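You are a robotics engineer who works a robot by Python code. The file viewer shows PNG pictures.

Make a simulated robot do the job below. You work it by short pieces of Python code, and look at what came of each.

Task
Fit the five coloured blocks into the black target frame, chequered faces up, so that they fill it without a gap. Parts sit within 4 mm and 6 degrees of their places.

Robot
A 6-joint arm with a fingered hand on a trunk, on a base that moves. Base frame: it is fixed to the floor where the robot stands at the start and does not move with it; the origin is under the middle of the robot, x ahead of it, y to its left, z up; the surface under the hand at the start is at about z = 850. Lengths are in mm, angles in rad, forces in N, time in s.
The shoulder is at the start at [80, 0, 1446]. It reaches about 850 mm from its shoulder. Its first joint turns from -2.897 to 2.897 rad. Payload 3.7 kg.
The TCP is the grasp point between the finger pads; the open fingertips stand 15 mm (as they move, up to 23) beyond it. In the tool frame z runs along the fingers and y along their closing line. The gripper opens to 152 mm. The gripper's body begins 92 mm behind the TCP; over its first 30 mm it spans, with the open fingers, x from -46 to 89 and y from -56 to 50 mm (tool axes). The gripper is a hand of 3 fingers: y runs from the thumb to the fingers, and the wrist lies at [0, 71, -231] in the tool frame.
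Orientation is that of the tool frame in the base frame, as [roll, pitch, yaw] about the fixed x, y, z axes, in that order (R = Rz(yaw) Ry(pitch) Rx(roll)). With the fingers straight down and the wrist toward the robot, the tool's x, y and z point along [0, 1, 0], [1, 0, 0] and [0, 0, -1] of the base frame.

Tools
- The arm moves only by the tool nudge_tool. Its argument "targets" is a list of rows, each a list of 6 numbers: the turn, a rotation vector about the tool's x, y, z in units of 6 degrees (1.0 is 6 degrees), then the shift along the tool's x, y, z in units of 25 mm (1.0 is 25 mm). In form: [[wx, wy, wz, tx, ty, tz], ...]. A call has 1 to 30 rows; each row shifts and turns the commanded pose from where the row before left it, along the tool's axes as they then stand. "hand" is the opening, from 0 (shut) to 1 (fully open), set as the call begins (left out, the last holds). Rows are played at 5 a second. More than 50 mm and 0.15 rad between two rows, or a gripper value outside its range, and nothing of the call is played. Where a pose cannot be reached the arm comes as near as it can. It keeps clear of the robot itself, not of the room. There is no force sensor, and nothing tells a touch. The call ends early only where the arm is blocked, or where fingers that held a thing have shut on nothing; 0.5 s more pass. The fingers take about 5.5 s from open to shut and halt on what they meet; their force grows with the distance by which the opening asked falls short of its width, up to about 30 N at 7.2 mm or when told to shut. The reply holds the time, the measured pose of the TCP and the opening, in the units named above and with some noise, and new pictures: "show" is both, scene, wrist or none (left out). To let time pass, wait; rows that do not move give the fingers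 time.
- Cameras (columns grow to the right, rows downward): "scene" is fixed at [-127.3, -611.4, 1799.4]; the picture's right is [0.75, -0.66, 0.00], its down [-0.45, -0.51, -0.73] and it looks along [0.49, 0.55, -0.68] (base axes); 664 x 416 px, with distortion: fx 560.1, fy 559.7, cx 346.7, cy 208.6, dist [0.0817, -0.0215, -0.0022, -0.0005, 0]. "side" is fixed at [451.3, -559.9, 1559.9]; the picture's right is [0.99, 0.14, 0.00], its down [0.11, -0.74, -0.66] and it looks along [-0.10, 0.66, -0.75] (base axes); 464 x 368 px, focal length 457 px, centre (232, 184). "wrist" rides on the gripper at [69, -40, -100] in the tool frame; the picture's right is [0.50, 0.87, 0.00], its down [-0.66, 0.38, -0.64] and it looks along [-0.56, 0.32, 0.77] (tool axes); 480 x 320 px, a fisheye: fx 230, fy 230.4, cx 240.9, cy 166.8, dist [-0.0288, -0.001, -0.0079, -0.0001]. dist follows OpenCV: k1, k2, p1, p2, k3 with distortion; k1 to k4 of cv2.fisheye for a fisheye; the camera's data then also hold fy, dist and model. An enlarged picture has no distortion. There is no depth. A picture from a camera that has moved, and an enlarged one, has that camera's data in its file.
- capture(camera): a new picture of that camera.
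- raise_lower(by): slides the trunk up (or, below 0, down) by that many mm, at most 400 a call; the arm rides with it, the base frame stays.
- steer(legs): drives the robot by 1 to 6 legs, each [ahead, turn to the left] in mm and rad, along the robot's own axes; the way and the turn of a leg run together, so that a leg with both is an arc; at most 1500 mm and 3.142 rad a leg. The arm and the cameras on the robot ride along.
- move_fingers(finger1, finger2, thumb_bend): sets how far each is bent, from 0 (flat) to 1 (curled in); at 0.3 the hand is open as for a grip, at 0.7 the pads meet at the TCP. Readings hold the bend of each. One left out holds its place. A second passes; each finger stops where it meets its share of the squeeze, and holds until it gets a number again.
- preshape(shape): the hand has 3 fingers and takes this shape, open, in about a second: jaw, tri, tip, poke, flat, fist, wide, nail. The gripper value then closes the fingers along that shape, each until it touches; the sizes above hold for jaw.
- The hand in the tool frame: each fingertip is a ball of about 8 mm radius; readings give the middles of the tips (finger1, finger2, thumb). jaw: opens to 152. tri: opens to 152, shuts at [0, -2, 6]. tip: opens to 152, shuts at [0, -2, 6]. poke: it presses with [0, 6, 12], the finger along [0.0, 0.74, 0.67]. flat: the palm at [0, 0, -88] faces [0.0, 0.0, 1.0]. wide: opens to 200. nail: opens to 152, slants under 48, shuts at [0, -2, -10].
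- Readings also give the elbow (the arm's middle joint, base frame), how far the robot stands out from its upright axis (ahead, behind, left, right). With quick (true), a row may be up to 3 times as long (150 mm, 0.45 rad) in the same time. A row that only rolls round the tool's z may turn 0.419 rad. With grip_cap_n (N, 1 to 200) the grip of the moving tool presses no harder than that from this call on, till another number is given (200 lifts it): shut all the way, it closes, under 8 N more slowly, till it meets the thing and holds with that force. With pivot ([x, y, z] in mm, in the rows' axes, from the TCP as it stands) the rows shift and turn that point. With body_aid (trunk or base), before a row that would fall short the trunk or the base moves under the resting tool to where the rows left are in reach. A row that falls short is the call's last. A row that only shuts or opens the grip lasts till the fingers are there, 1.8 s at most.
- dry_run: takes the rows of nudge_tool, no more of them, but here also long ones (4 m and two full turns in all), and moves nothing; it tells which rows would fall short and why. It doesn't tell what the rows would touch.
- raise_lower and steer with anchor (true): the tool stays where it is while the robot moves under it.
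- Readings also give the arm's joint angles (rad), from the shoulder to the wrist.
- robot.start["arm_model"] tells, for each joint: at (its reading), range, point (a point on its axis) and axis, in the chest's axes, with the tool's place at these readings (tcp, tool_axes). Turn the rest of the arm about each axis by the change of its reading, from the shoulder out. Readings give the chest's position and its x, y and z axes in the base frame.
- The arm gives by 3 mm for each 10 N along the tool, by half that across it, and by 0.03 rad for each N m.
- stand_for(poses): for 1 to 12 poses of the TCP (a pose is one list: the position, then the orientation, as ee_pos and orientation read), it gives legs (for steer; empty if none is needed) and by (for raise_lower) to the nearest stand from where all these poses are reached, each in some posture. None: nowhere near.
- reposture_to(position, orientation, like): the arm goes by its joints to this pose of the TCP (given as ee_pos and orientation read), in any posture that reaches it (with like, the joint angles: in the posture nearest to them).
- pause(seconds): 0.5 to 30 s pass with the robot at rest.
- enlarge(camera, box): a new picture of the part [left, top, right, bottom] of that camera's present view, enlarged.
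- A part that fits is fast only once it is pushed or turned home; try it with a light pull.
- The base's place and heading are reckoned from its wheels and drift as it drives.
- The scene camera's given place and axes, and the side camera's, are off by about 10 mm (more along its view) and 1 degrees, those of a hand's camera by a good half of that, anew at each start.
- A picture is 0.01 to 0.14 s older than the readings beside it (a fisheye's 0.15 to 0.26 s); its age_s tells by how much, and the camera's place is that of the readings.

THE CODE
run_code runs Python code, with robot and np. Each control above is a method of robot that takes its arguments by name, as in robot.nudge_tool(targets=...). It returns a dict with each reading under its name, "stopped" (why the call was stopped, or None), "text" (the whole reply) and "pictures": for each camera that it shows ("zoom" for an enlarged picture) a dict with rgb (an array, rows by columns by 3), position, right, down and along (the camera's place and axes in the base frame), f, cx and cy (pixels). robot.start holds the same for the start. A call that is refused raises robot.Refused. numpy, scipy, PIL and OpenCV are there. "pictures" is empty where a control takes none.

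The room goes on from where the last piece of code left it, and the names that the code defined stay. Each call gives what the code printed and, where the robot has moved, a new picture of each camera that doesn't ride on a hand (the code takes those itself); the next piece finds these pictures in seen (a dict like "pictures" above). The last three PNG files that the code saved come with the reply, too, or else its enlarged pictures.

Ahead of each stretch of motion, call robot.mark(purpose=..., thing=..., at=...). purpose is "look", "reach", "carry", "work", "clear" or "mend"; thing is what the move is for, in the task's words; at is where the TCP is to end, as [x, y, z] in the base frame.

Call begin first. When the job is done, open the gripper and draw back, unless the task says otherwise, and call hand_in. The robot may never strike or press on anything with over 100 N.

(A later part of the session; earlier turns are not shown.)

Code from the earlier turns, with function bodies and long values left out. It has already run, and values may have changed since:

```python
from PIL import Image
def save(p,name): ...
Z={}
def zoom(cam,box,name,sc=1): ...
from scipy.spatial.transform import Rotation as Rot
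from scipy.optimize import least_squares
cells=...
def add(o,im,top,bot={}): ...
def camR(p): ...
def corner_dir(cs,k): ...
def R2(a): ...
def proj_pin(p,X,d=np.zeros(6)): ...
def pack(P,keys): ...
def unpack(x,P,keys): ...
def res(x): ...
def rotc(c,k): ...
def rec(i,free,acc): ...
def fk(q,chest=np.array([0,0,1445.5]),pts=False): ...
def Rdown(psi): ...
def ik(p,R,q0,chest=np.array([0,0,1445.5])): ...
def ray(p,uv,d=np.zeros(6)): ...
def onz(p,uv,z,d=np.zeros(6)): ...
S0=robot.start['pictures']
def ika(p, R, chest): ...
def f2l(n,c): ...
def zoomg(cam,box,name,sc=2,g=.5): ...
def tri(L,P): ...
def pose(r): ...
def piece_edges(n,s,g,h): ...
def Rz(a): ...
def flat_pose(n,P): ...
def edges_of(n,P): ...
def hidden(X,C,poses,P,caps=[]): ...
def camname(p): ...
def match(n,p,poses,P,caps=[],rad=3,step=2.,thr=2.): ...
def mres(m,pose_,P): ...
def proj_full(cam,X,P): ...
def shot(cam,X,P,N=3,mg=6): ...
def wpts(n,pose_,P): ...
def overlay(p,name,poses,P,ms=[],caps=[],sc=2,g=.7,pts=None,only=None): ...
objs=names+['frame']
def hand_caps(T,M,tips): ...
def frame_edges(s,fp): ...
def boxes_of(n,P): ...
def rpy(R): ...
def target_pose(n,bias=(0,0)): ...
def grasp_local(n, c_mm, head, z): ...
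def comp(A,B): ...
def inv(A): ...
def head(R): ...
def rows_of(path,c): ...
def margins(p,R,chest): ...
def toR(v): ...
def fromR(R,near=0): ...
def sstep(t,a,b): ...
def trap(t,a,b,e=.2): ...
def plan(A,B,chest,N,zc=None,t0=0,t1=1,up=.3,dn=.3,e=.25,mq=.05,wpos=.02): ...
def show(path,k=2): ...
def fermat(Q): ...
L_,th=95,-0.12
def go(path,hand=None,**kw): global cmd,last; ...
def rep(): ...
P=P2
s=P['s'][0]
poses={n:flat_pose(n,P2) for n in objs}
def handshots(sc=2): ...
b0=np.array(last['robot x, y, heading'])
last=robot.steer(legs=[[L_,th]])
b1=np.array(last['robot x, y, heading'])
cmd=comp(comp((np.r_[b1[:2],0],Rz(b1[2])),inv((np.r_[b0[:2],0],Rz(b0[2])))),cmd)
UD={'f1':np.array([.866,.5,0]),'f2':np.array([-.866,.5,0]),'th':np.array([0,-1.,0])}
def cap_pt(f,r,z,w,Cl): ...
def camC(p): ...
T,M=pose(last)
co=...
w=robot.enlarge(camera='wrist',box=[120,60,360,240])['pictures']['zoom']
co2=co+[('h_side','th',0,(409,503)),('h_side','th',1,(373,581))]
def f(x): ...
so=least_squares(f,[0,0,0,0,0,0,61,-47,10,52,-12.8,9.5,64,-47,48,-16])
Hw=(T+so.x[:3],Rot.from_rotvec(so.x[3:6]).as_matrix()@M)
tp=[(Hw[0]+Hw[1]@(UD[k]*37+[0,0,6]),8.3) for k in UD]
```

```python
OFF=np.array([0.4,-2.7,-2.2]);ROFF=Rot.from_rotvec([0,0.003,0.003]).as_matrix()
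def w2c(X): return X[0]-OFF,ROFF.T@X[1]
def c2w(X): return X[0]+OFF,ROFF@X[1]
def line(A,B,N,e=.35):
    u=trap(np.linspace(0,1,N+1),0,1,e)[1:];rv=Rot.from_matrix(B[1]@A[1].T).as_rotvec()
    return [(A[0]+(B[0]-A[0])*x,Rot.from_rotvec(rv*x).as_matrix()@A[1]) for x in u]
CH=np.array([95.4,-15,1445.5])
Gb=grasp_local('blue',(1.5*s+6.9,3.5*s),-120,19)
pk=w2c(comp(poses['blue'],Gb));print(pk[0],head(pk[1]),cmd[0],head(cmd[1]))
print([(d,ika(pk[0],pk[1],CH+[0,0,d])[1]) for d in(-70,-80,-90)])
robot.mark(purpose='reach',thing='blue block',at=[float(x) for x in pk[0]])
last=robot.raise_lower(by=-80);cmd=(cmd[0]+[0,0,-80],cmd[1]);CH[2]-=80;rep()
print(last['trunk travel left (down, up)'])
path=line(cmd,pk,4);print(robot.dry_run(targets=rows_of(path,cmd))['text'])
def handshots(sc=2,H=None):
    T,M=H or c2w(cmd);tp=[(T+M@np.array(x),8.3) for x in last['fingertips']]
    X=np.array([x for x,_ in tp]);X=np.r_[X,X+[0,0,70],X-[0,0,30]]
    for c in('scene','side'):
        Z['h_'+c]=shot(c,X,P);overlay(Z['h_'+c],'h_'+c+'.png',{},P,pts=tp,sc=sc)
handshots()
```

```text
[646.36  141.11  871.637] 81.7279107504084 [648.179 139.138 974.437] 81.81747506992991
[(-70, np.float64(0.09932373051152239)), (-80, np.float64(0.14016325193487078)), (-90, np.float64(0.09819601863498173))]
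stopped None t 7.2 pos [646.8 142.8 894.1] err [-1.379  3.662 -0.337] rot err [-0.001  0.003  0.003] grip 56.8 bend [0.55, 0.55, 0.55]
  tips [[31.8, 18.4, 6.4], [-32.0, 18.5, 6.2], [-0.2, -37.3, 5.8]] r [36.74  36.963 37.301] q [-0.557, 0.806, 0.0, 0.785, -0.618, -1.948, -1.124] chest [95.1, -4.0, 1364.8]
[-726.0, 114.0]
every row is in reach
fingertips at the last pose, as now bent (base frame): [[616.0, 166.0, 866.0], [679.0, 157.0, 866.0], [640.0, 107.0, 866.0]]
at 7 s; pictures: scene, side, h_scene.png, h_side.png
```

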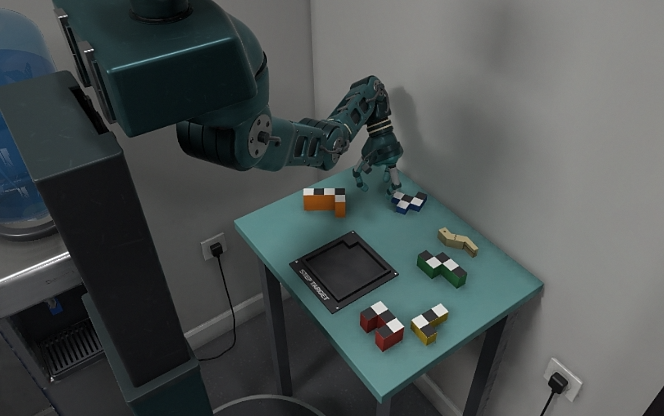

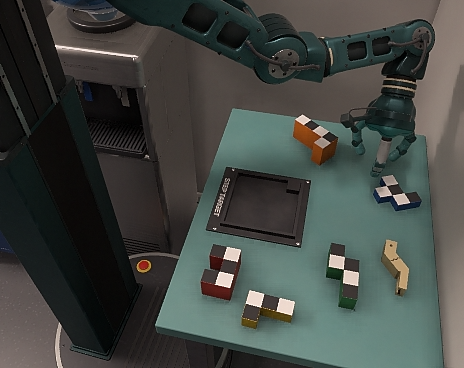

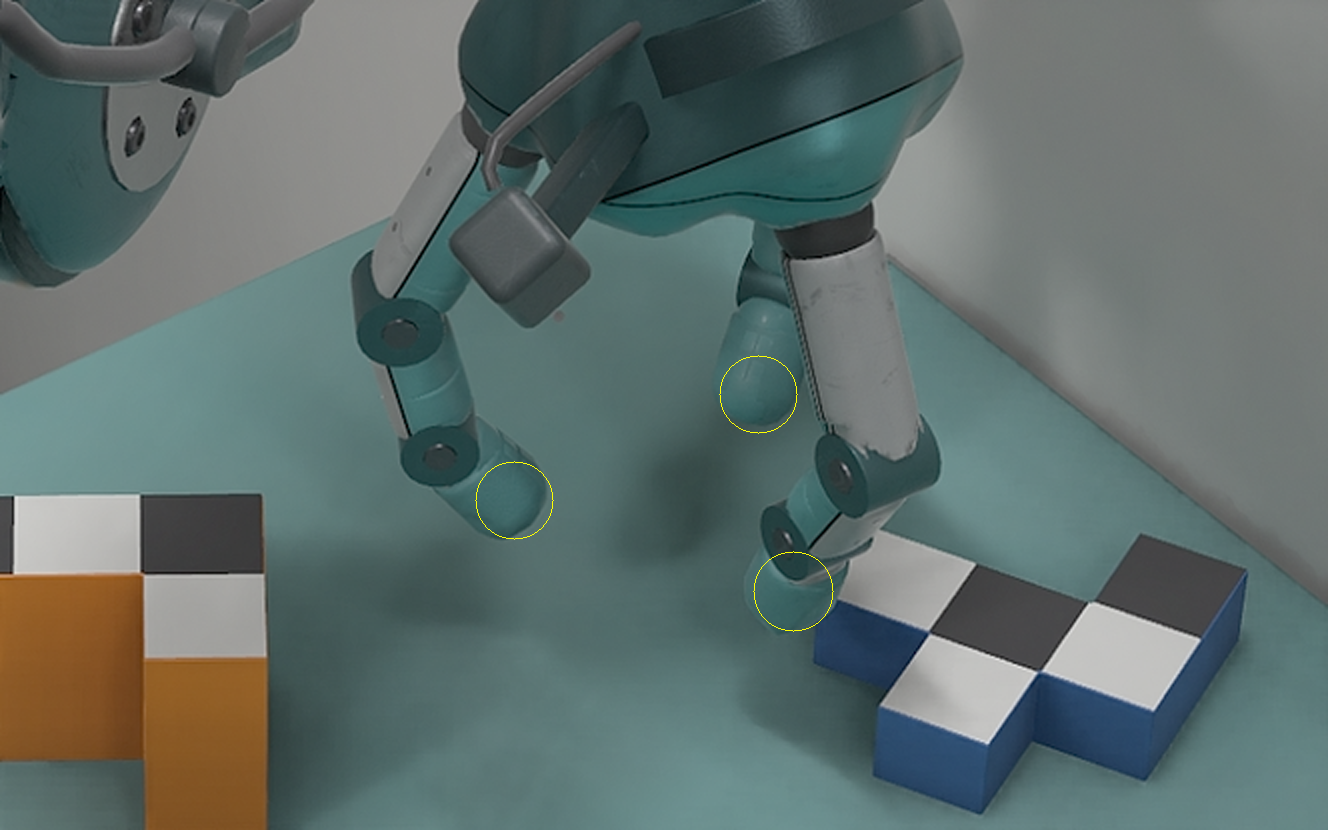

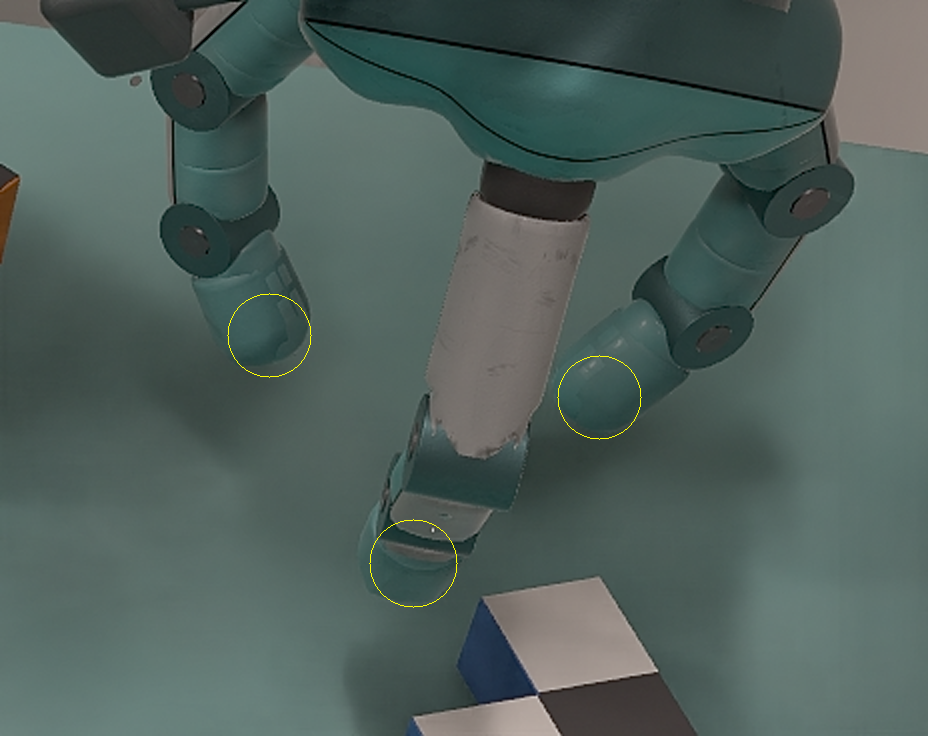

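```python
def hand_caps(T,M,tips,rad=11.5):
    L=[]
    for i,tp in enumerate(tips):
        tp=np.array(tp);r=np.hypot(*tp[:2]);u=np.r_[tp[:2]/r,0];f=(84-r)/47
        if i<2: J=[tp,u*(81-f*28.5)+[0,0,tp[2]-22+4*f*f],u*(69-f*7.7)+[0,0,-47],u*33+[0,0,-100]]
        else: J=[tp,u*(81-f*36.3)+[0,0,tp[2]-22+f*f],u*(69-f*7)+[0,0,-47],u*33+[0,0,-100]]
        for a,b in zip(J,J[1:]):
            for x in np.linspace(a,b,7): L.append((T+M@x,rad))
    L+=[(T+M@np.array(x),r) for x,r in(((0,0,-115),55),((0,20,-165),45),((0,45,-200),45),((0,71,-231),50),((74,-43,-108),18),((45,-26,-112),12))]
    return L
def fit_pose(n,X0,ims,caps=[],flat=False,rads=(6,3,2,2),verbose=True):
    X=X0;cl=np.r_[(np.mean(cells[n],0)+.5)*s,0] if n!='frame' else np.array([2.5*s,2.5*s,0])
    for rad in rads:
        ps=dict(poses);ps[n]=X
        ms=[m for p in ims for m in [match(n,p,ps,P,caps,rad=rad,step=1.5)] if m]
        c=X[0]+X[1]@cl
        def mk(x):
            if flat: x=np.array([x[0],x[1],0,0,0,x[2]])
            R=Rot.from_rotvec(x[3:]/50).as_matrix()@X[1];return c+x[:3]-R@cl,R
        so=least_squares(lambda x:np.concatenate([mres(m,mk(x),P) for m in ms]+[x*.01]),np.zeros(3 if flat else 6),loss='cauchy',f_scale=max(.3,rad/5))
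        X=mk(so.x)
    if verbose: print(n,'pts',[len(m['uv']) for m in ms],'med',np.median(np.abs(so.fun)).round(2),'inl',(np.abs(so.fun)<.6).mean().round(2),'origin',X[0],'rpy deg',np.degrees(rpy(X[1])))
    return X,ms
def remeasure(n,X0=None,flat=True,draw=False,rads=(6,3,2,2),mg=6):
    X0=X0 or poses[n];ims=[shot(c,wpts(n,X0,P),P,mg=mg) for c in('scene','side')]
    caps=hand_caps(*c2w(cmd),last['fingertips'])
    X,ms=fit_pose(n,X0,ims,caps,flat,rads)
    if draw:
        ps=dict(poses);ps[n]=X
        overlay(ims[0],'m_scene.png',ps,P,ms,caps,only=[n]);overlay(ims[1],'m_side.png',ps,P,ms,caps,only=[n])
    return X
Q=onz(Z['h_scene'],np.array([(930,631),(1038,671),(1155,710),(1247,571)])/2,P['zt'][0]+20,P['scene']);print(Q)
a=np.arctan2(*(Q[3]-Q[2])[1::-1]);X0=(np.r_[Q[1,:2]-R2(a)@np.array([s+.5,s+.5]),P['zt'][0]],Rz(a))
old=dict(poses)
poses['blue']=remeasure('blue',X0,draw=True)
for n in objs:
    if n!='blue': X=remeasure(n);print('   moved',X[0]-poses[n][0])
print(poses['blue'][0]-old['blue'][0])
pk=w2c(comp(poses['blue'],Gb));print(pk[0],head(pk[1]))
print([(d,round(float(ika(pk[0],pk[1],CH+[0,0,d])[1]),2)) for d in range(-80,21,10)])
```

```text
[[669.822  84.222 870.437]
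 [677.974  60.684 870.437]
 [687.656  36.437 870.437]
 [734.185  53.72  870.437]]
blue pts [318, 341] med 0.16 inl 0.96 origin [662.578  26.467 850.437] rpy deg [ 0.     0.    20.344]
red pts [414, 393] med 0.18 inl 0.85 origin [ 339.015 -195.589  850.437] rpy deg [ 0.     0.    -6.341]
   moved [-0.01   0.004  0.   ]
yellow pts [292, 302] med 0.18 inl 0.78 origin [ 413.462 -242.076  850.437] rpy deg [ 0.    0.   -8.04]
   moved [ 0.002 -0.001  0.   ]
green pts [381, 373] med 0.19 inl 0.91 origin [ 545.272 -184.879  850.437] rpy deg [ 0.     0.    -4.943]
   moved [-0.002  0.005  0.   ]
orange pts [380, 411] med 0.16 inl 0.97 origin [456.666 207.969 850.437] rpy deg [  0.      0.    -39.892]
   moved [-0.005 -0.014  0.   ]
frame pts [1305, 1230] med 0.05 inl 0.98 origin [356.502 -43.56  855.296] rpy deg [ 0.    0.   -4.84]
   moved [-0.004  0.003  0.   ]
[ 30.972 -63.979   0.   ]
[678.629  76.701 871.637] 80.17174581186593
[(-80, -0.03), (-70, 0.0), (-60, 0.03), (-50, 0.06), (-40, 0.09), (-30, 0.13), (-20, 0.15), (-10, 0.11), (0, 0.07), (10, 0.03), (20, -0.03)]
at 7 s; pictures: m_scene.png, m_side.png
```

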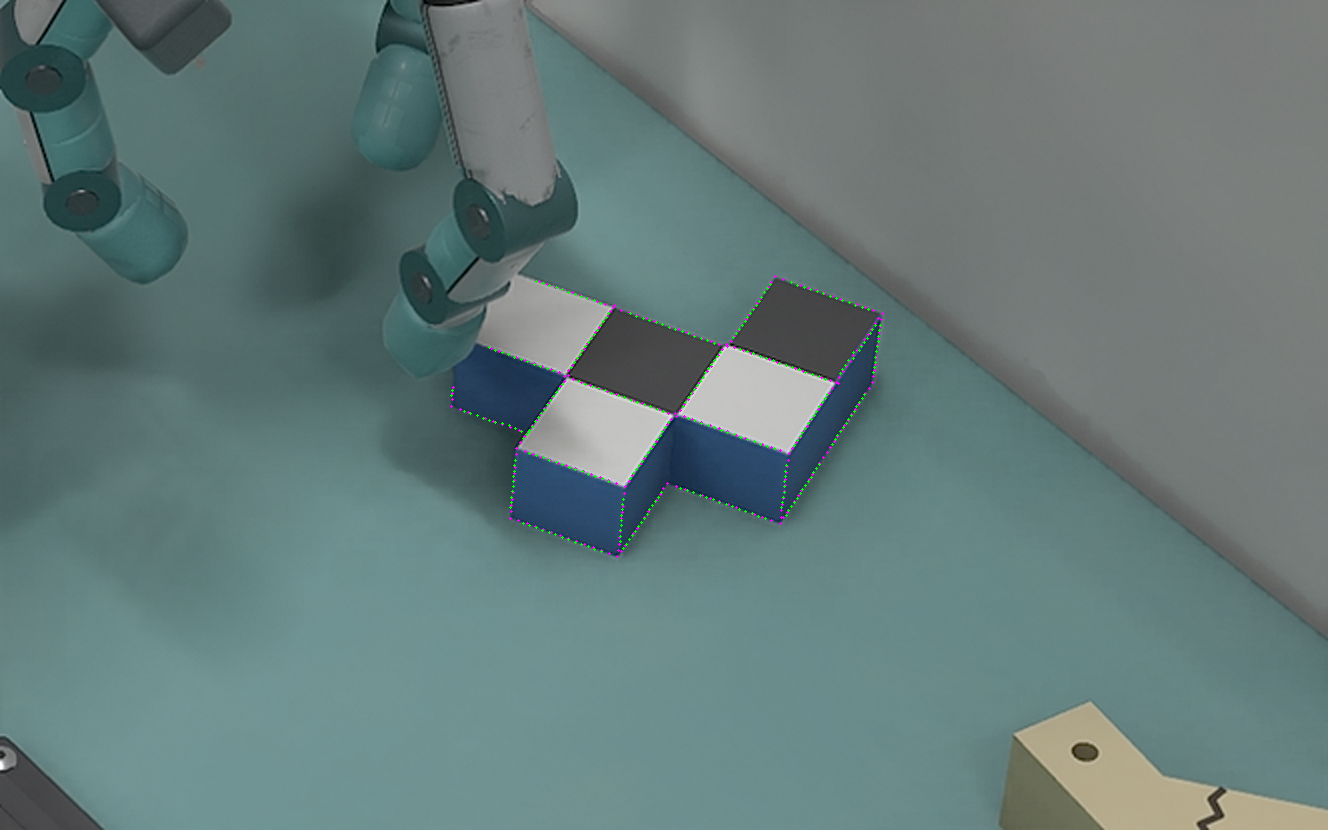

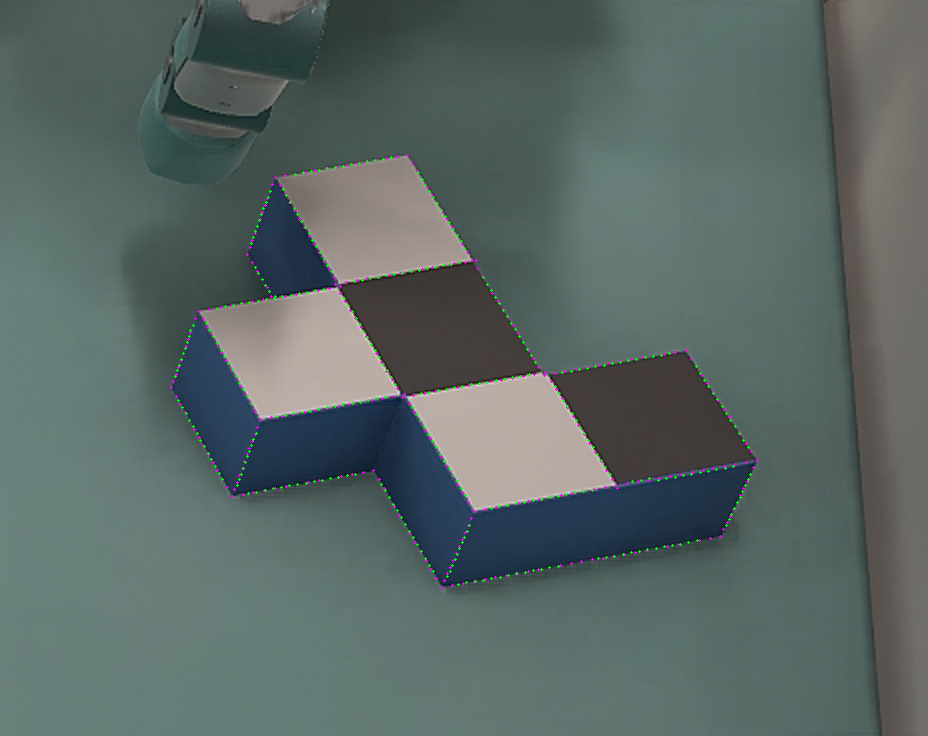

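```python
nw=np.array([np.cos(P['frame'][2]),np.sin(P['frame'][2]),0])
pe=shot('side',wpts('blue',poses['blue'],P),P)
print('table edge',onz(pe,np.array([(825,10),(880,730)])/2,850,P['side'])@nw)
C1,v1=ray(S0['scene'],[(311,40)],P['scene']);C2,v2=ray(S0['side'],[(434,20)],P['side'])
k=np.linalg.solve(np.c_[v1[0,:2],-v2[0,:2]],(C2-C1)[:2]);print('wall corner',(C1+k[0]*v1[0]),(C1+k[0]*v1[0])@nw,'tcp',c2w(pk)[0]@nw)
CAP37={'f':[(61.35,-46.1,9.35),(52.47,-11.9,8.26)],'t':[(62.16,-46.9,9.35),(44.7,-15.4,8.26)]}
def fit_hand(co):
    T,M=c2w(cmd)
    def f(x):
        Mm=Rot.from_rotvec(x[3:6]).as_matrix()@M;Tt=T+x[:3];r=[]
        for im,fn,j,uv in co:
            p=Z[im];X=Tt+Mm@cap_pt(fn,*CAP37[fn[0]][j],(camC(p)-Tt)@Mm)
            r+=list((proj_pin(p,X,P[camname(p)])[0]-np.array(uv)/2)/.4)
        return np.r_[r,x[3:6]/.006]
    so=least_squares(f,np.zeros(6));print('hand corr',so.x,np.abs(so.fun).max());return so.x
x=fit_hand([('h_scene','f1',0,(399,333)),('h_scene','f1',1,(439,456)),('h_scene','th',0,(840,474)),('h_scene','th',1,(785,542)),('h_side','f1',0,(188,91)),('h_side','f1',1,(194,241)),('h_side','f2',0,(810,203)),('h_side','f2',1,(713,339))])
print(robot.dry_run(targets=[[0,0,0,0,0,0]])['text'],[cmd[0]+cmd[1]@np.array(t) for t in last['fingertips']])
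```

```text
table edge [750.608 750.254]
wall corner [ 812.129  611.574 1051.64 ] 757.5294681419336 tcp 670.3438525876866
hand corr [-1.055  0.514  1.605 -0.003  0.002  0.002] 2.011906742094709
every row is in reach
fingertips at the last pose, as now bent (base frame): [[618.0, 164.0, 888.0], [681.0, 155.0, 888.0], [642.0, 105.0, 888.0]] [array([619.322, 161.877, 888.037]), array([682.487, 152.895, 888.237]), array([643.069, 102.189, 888.637])]
at 7 s; pictures: scene, side, 212_zoom.png, 213_zoom.png, 214_zoom.png
```

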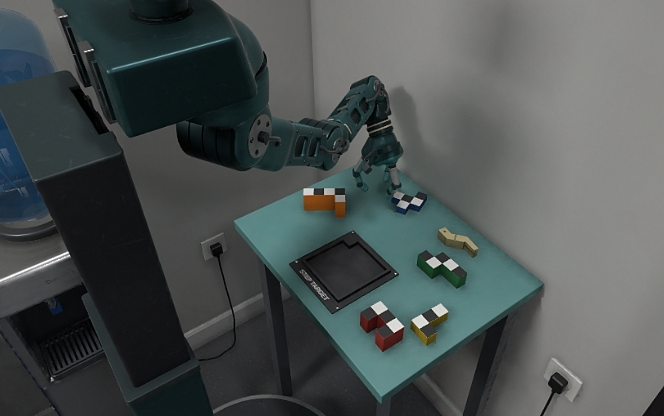

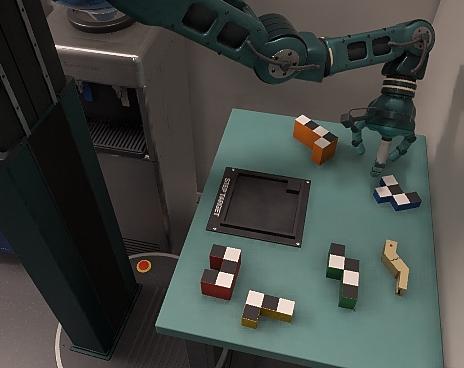

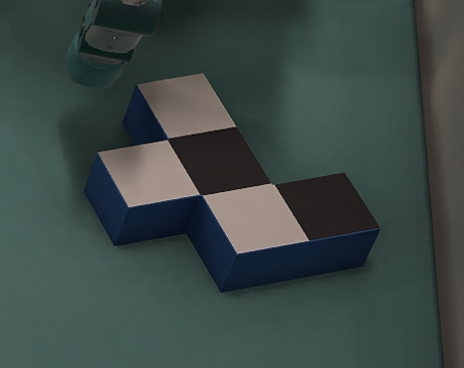

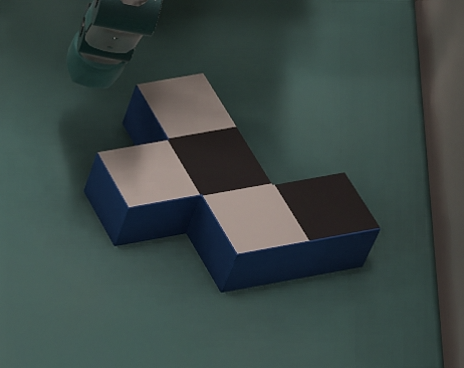

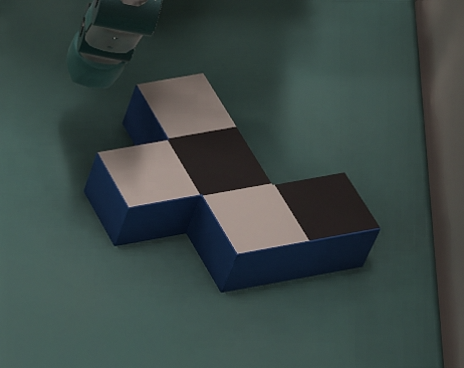

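```python
OFF=OFF+x[:3];ROFF=Rot.from_rotvec([-.001,0.003,0.004]).as_matrix()
pk=w2c(comp(poses['blue'],Gb))
path=line(cmd,(pk[0]+[0,0,20],pk[1]),5)
dr=robot.dry_run(targets=rows_of(path+[pk],cmd))['text'];print(dr)
if dr.startswith('every'):
    robot.mark(purpose='reach',thing='blue block',at=[float(x) for x in pk[0]])
    go(path)
    poses['blue']=remeasure('blue');handshots()
```

```text
every row is in reach
fingertips at the last pose, as now bent (base frame): [[650.0, 102.0, 864.0], [713.0, 91.0, 864.0], [673.0, 42.0, 864.0]]
stopped None t 8.7 pos [679.4  78.8 890. ] err [-0.284  2.613 -0.032] rot err [0.003 0.01  0.006] grip 56.8 bend [0.55, 0.55, 0.55]
  tips [[31.8, 18.4, 6.4], [-32.0, 18.5, 6.2], [-0.2, -37.3, 5.8]] r [36.74  36.963 37.301] q [-0.422, 0.866, 0.0, 0.648, -0.63, -1.824, -1.168] chest [95.2, -3.9, 1364.8]
blue pts [244, 257] med 0.16 inl 0.99 origin [662.581  26.435 850.437] rpy deg [ 0.     0.    20.348]
at 9 s; pictures: scene, side, h_scene.png, h_side.png
```

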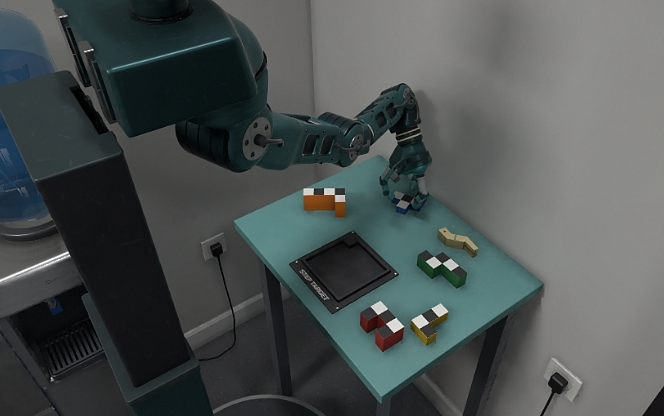

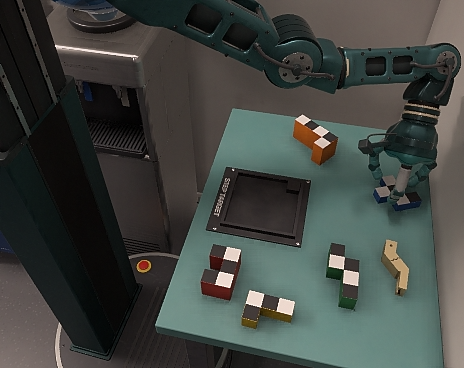

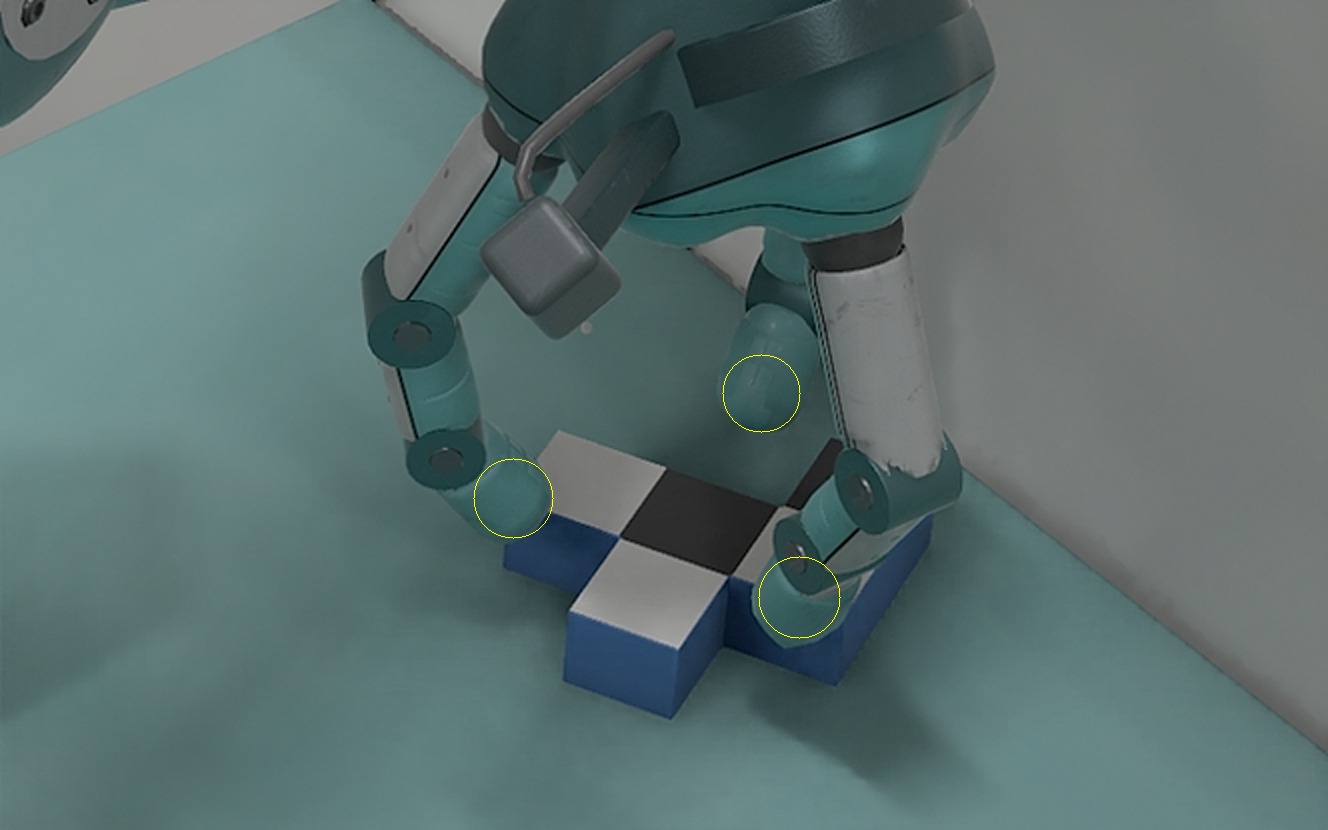

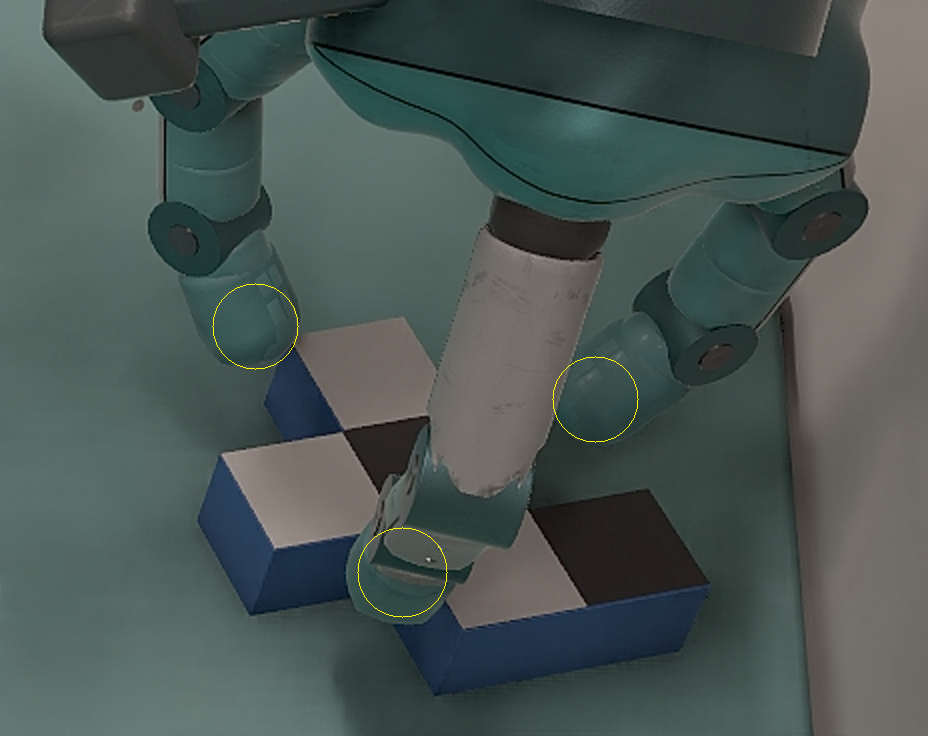

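```python
go(line(cmd,pk,3))
X=remeasure('blue')
if np.linalg.norm(X[0]-poses['blue'][0])<2:
    go([cmd],hand=33/152)
    poses['blue']=remeasure('blue',flat=False)
handshots()
w=robot.enlarge(camera='wrist',box=[140,70,340,230])['pictures']['zoom']
Image.fromarray(np.asarray(w['rgb']).astype(np.uint8)).resize((960,640),Image.BICUBIC).save('a.png')
```

```text
stopped None t 9.7 pos [679.1  79.1 868.7] err [-0.584  2.913 -1.332] rot err [0.002 0.009 0.007] grip 56.8 bend [0.55, 0.55, 0.55]
  tips [[31.8, 18.4, 6.4], [-32.0, 18.5, 6.2], [-0.2, -37.3, 5.8]] r [36.74  36.963 37.301] q [-0.422, 0.909, 0.0, 0.475, -0.614, -1.719, -1.091] chest [95.2, -4.0, 1364.8]
blue pts [190, 249] med 0.14 inl 1.0 origin [662.614  26.459 850.437] rpy deg [ 0.     0.    20.372]
stopped None t 11.0 pos [679.   79.1 868.7] err [-0.684  2.913 -1.332] rot err [0.002 0.009 0.007] grip 35.8 bend [0.64, 0.61, 0.61]
  tips [[18.9, 11.0, 4.0], [-21.5, 12.7, 5.3], [0.7, -21.9, 3.8]] r [21.868 24.971 21.911] q [-0.422, 0.908, 0.0, 0.478, -0.614, -1.719, -1.091] chest [95.2, -4.0, 1364.8]
blue pts [161, 220] med 0.12 inl 0.99 origin [662.624  26.703 851.947] rpy deg [ 0.017  1.286 20.404]
at 11 s; pictures: scene, side, h_scene.png, h_side.png, a.png
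```

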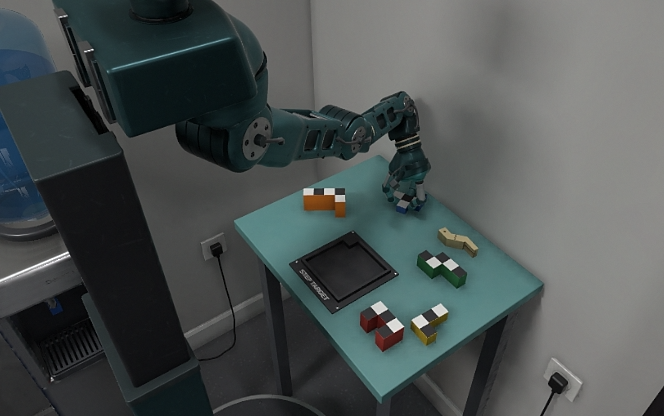

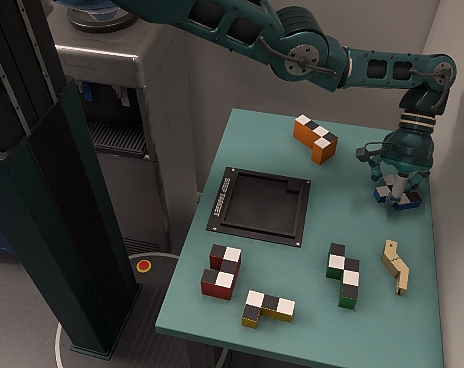

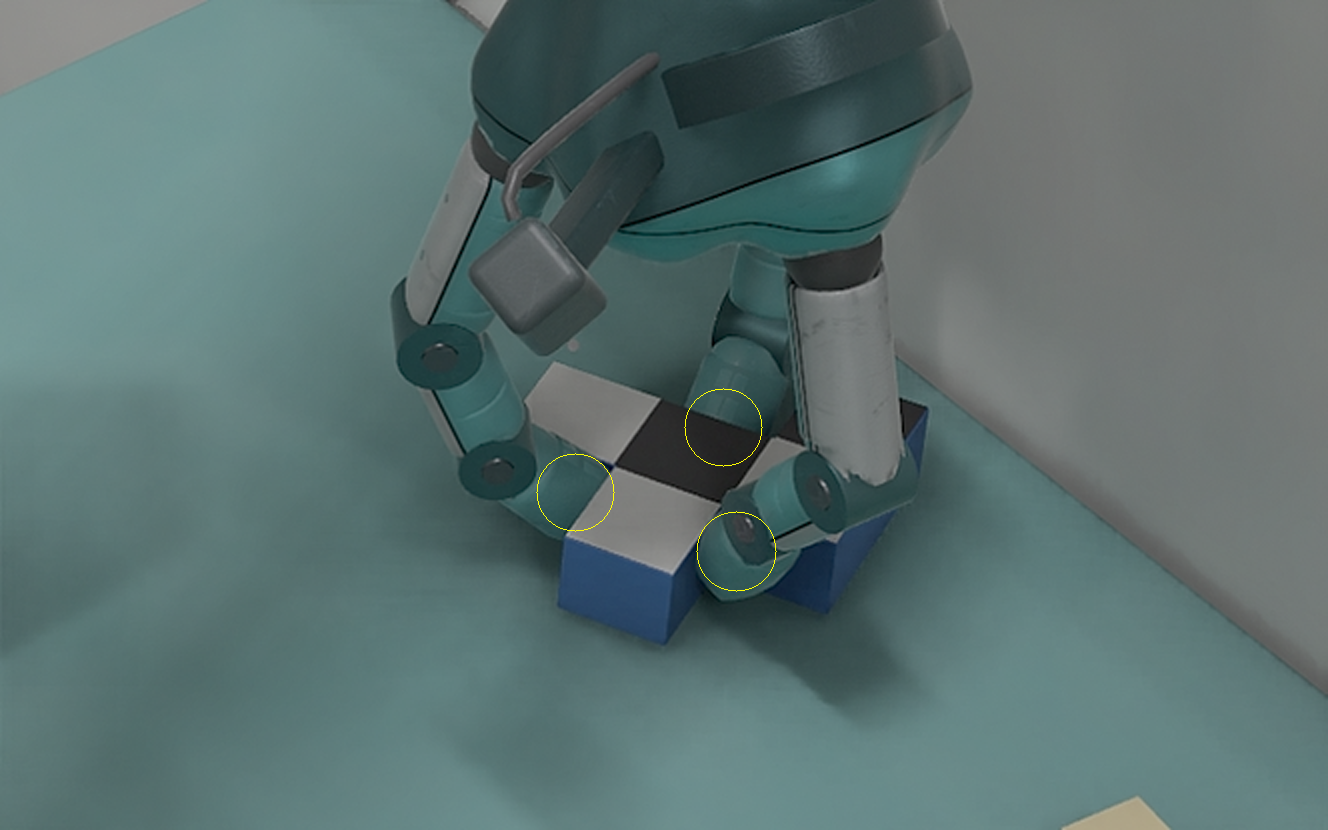

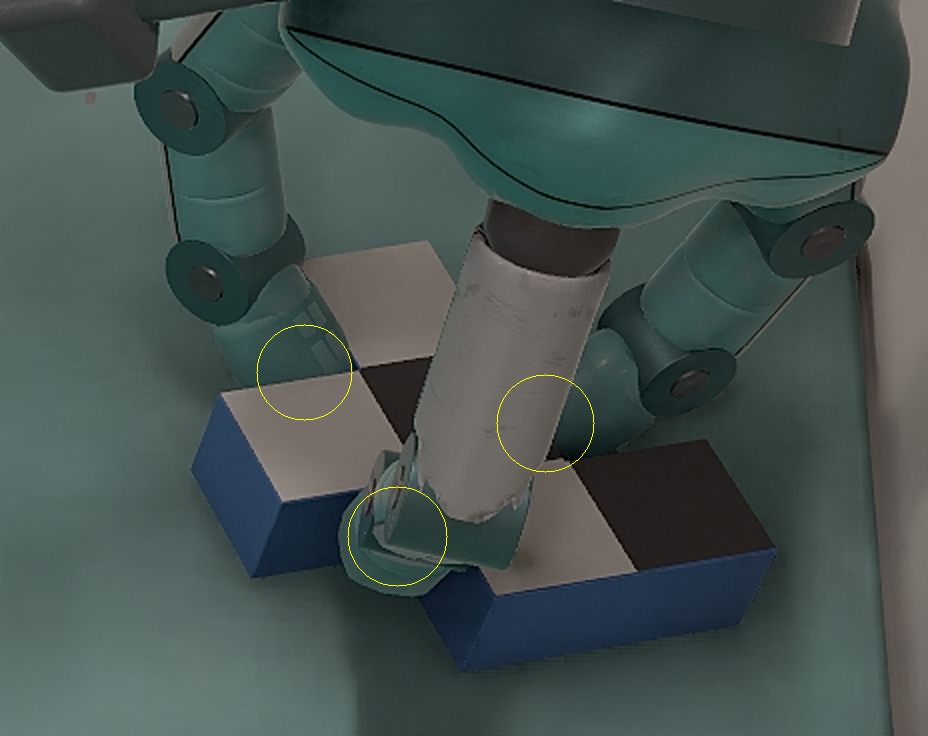

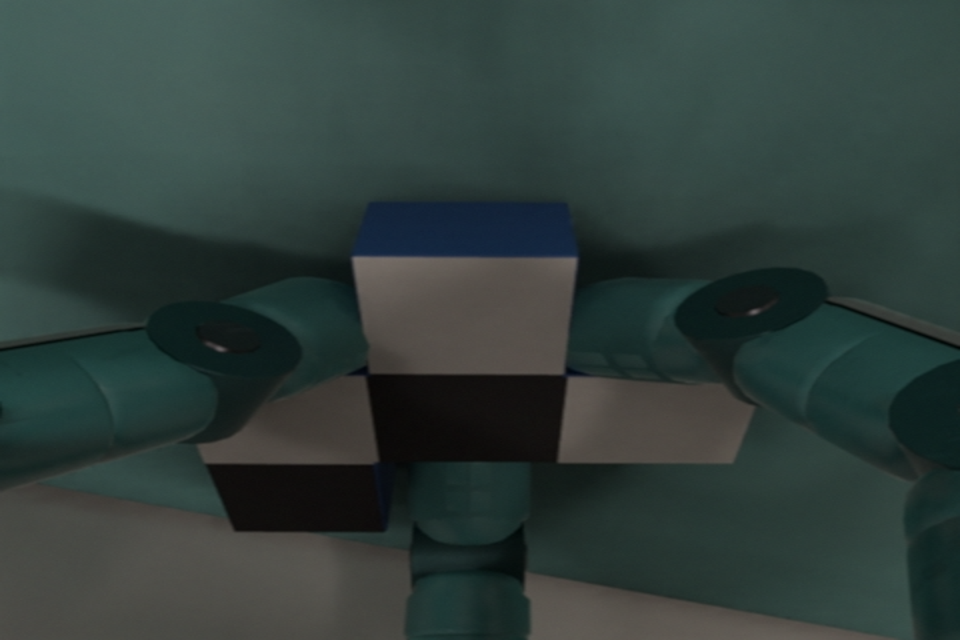

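```python
tgt=target_pose('blue',(-.35,.35))
INH=comp(inv(c2w(cmd)),poses['blue'])
def tcp_for(X,dz=0): return w2c(comp((X[0]+[0,0,dz],X[1]),inv(INH)))
robot.mark(purpose='carry',thing='blue block',at=[float(x) for x in tcp_for(tgt)[0]])
last=robot.raise_lower(by=108);cmd=(cmd[0]+[0,0,108],cmd[1]);CH[2]+=108;rep()
def held(n,draw=True,rads=(10,6,3,2,2)):
    global INH
    X0=comp(c2w(cmd),INH);X=remeasure(n,X0,flat=False,draw=draw,rads=rads);poses[n]=X
    cl=np.r_[(np.mean(cells[n],0)+.5)*s,0]
    print('  vs predicted',X[0]+X[1]@cl-X0[0]-X0[1]@cl,np.degrees(Rot.from_matrix(X[1]@X0[1].T).as_rotvec()))
    Rf=poses['frame'][1]
    print('  vs target (frame axes)',(X[0]+X[1]@cl-tgt[0]-tgt[1]@cl)@Rf,np.degrees(Rot.from_matrix(X[1]@tgt[1].T).as_rotvec()))
    INH=comp(inv(c2w(cmd)),X);return X
held('blue')
path=plan(cmd,tcp_for(tgt,16),CH,30,e=.13);show(path)
print(robot.dry_run(targets=rows_of(path,cmd))['text'])
```

```text
stopped None t 13.0 pos [678.6  78.4 978.1] err [-1.084  2.213  0.068] rot err [0.002 0.009 0.007] grip 36.7 bend [0.64, 0.61, 0.61]
  tips [[18.9, 11.0, 4.0], [-21.5, 12.7, 5.3], [0.1, -21.7, 4.1]] r [21.868 24.971 21.7  ] q [-0.422, 0.901, 0.0, 0.496, -0.614, -1.728, -1.098] chest [94.9, -5.9, 1472.3]
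blue pts [177, 228] med 0.13 inl 1.0 origin [662.187  26.719 959.524] rpy deg [ 0.269  1.333 20.349]
  vs predicted [-0.391 -0.007 -0.308] [ 0.219  0.132 -0.06 ]
  vs target (frame axes) [280.959  46.691 103.482] [  -1.879    0.12  -154.796]
plan: q5 margin 0.045 reach 6 tilt 8.6 dev 78 step 22mm 0.141rad
[676.  76. 976.] [76.  0. -1.]
[666.  75. 971.] [64.  1. -3.]
[660.  75. 964.] [48.  1. -5.]
[659.  78. 958.] [33.  2. -7.]
[656.  82. 951.] [17.  2. -8.]
[647.  85. 944.] [ 1.  1. -7.]
[633.  90. 938.] [-15.  -0.  -4.]
[612.  91. 931.] [-30.  -1.  -1.]
[583.  88. 924.] [-46.  -1.   1.]
[545.  79. 917.] [-62.  -1.   2.]
[503.  67. 911.] [-78.  -1.   2.]
[467.  58. 904.] [-93.  -0.   2.]
[437.  51. 897.] [-109.    0.    1.]
[417.  47. 892.] [-121.    0.    1.]
[410.  46. 890.] [-125.    0.    1.]
every row is in reach
fingertips at the last pose, as now bent (base frame): [[418.0, 27.0, 887.0], [383.0, 49.0, 887.0], [421.0, 65.0, 887.0]]
at 13 s; pictures: scene, side, m_scene.png, m_side.png
```

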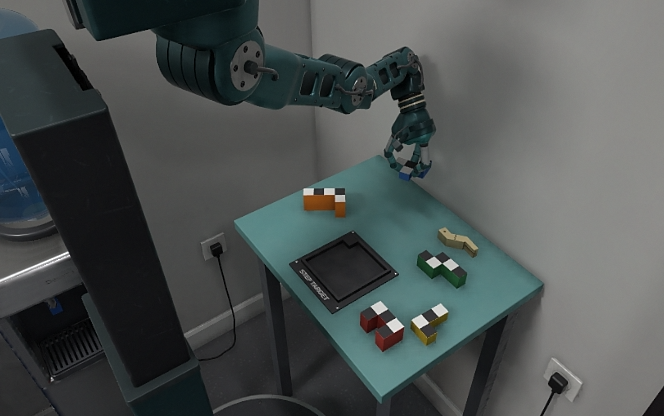

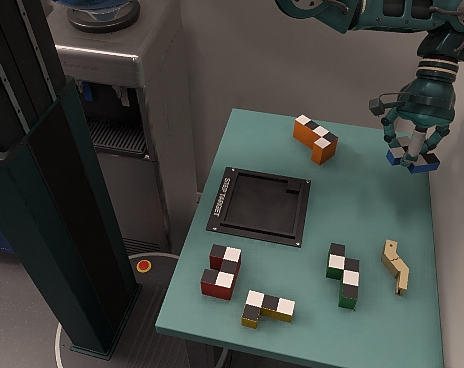

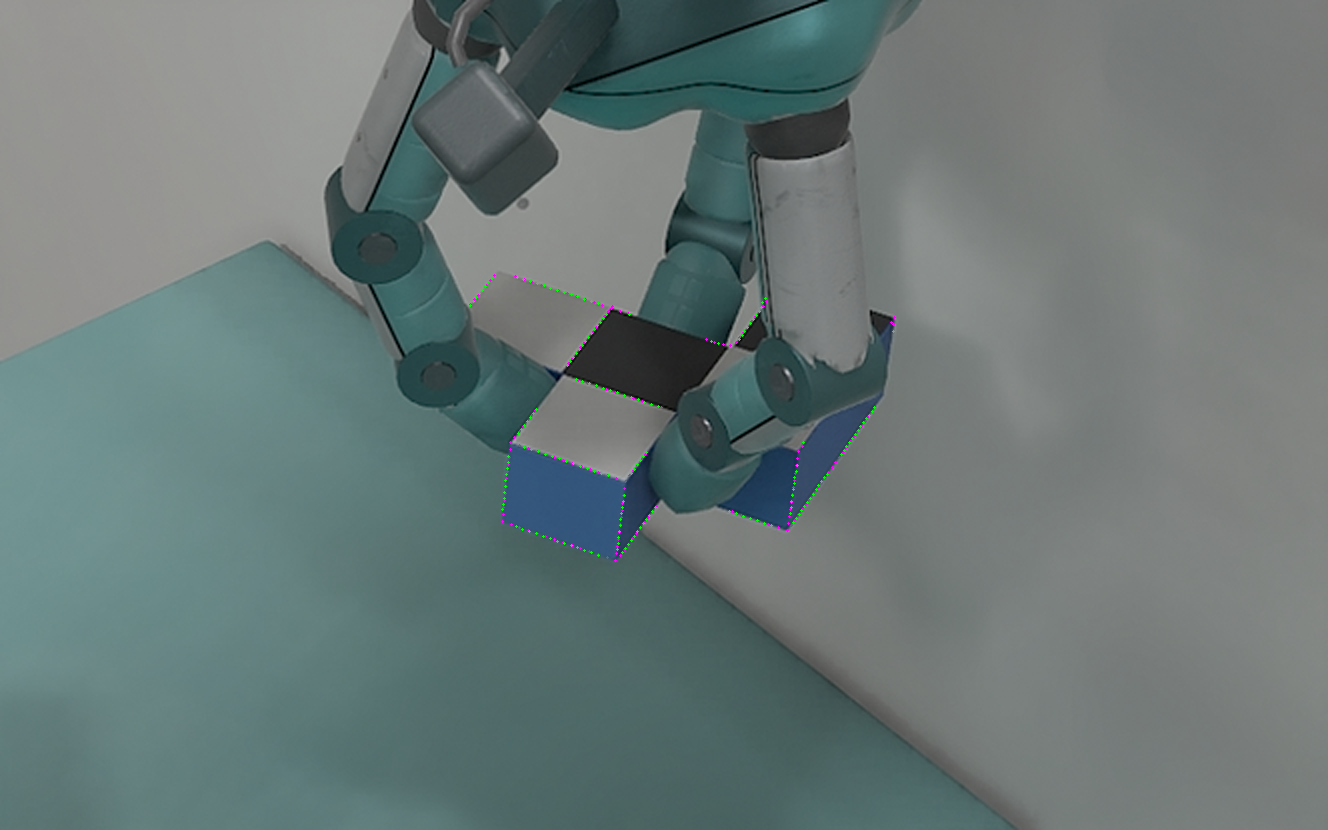

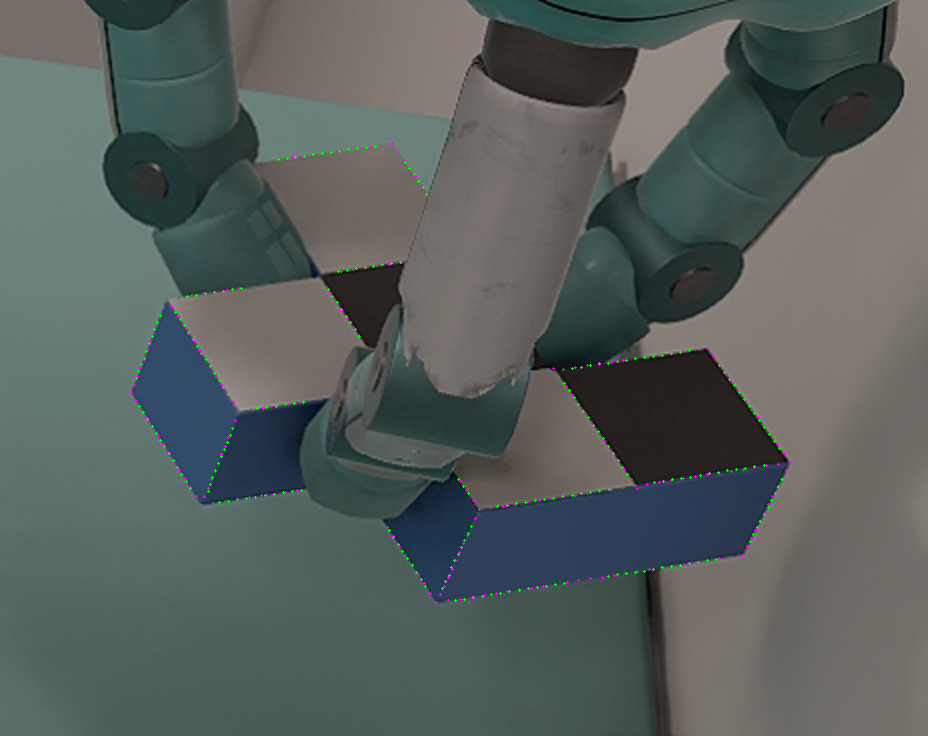

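```python
def dist_to(n,X):
    t,R=poses[n];x=(X-t)@R;d=np.full(len(X),1e9)
    for lo,hi in boxes_of(n,P): d=np.minimum(d,np.linalg.norm(np.maximum(np.maximum(np.array(lo)-x,x-np.array(hi)),0),axis=1))
    return d
WOOD=onz(Z['g_side'],np.array([(629,82),(722,106),(610,203),(823,338),(736,496),(802,514),(730,354)])/2,878,P['side'])
def clearance(path,heldn=None,tips=None,start=None):
    out={};full=[];c=start or cmd
    for p in path: full+=line(c,p,2,.01);c=p
    for p in full:
        H=c2w(p);cp=hand_caps(*H,tips if tips is not None else last['fingertips'],rad=9.3);cp[-3]=(cp[-3][0],60)
        X=np.array([a for a,b in cp]);r=np.array([b for a,b in cp])
        D={'wall':(752-X@nw-r).min(),'table':(X[:,2]-r).min()-850.4,'wood':(np.linalg.norm(X[:,None]-WOOD,axis=2).min(1)-r).min()}
        for n in objs:
            if n!=heldn: D[n]=(dist_to(n,X)-r).min()
        if heldn:
            t,R=comp(H,INH);Y=np.concatenate([np.linspace(a,b,4) for a,b in edges_of(heldn,P)])@R.T+t
            D['h-table']=Y[:,2].min()-850.4;D['h-wall']=(752-Y@nw).min();D['h-wood']=np.linalg.norm(Y[:,None]-WOOD,axis=2).min()
            for n in objs:
                if n!=heldn: D['h-'+n]=dist_to(n,Y).min()
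        for k,v in D.items(): out[k]=min(out.get(k,1e9),v)
    print('clearance',{k:round(float(v),1) for k,v in out.items() if v<40});return out
cl=clearance(path,'blue')
if cl['wall']>8 and cl['orange']>8 and cl['h-orange']>8:
    go(path);held('blue')
```

```text
clearance {'wall': 12.6, 'table': 25.4, 'orange': 36.6, 'frame': 19.3, 'h-table': 20.9, 'h-wall': 25.1, 'h-orange': 35.7, 'h-frame': 6.3}
stopped None t 19.5 pos [409.   46.8 891.8] err [-1.257  1.065  1.432] rot err [0.001 0.002 0.005] grip 35.6 bend [0.64, 0.61, 0.61]
  tips [[18.9, 11.0, 4.0], [-21.5, 12.7, 5.3], [-0.5, -21.9, 5.5]] r [21.868 24.971 21.906] q [-0.122, -0.291, 0.0, 1.944, 0.592, -1.278, 2.124] chest [94.9, -6.0, 1472.1]
blue pts [198, 143] med 0.1 inl 0.91 origin [444.118  78.832 871.907] rpy deg [  0.031  -0.93  175.144]
  vs predicted [-0.435 -0.448  1.26 ] [ 0.047  0.929 -0.007]
  vs target (frame axes) [-0.395 -0.483 17.26 ] [ 0.047  0.929 -0.007]
at 20 s; pictures: scene, side, m_scene.png, m_side.png
```

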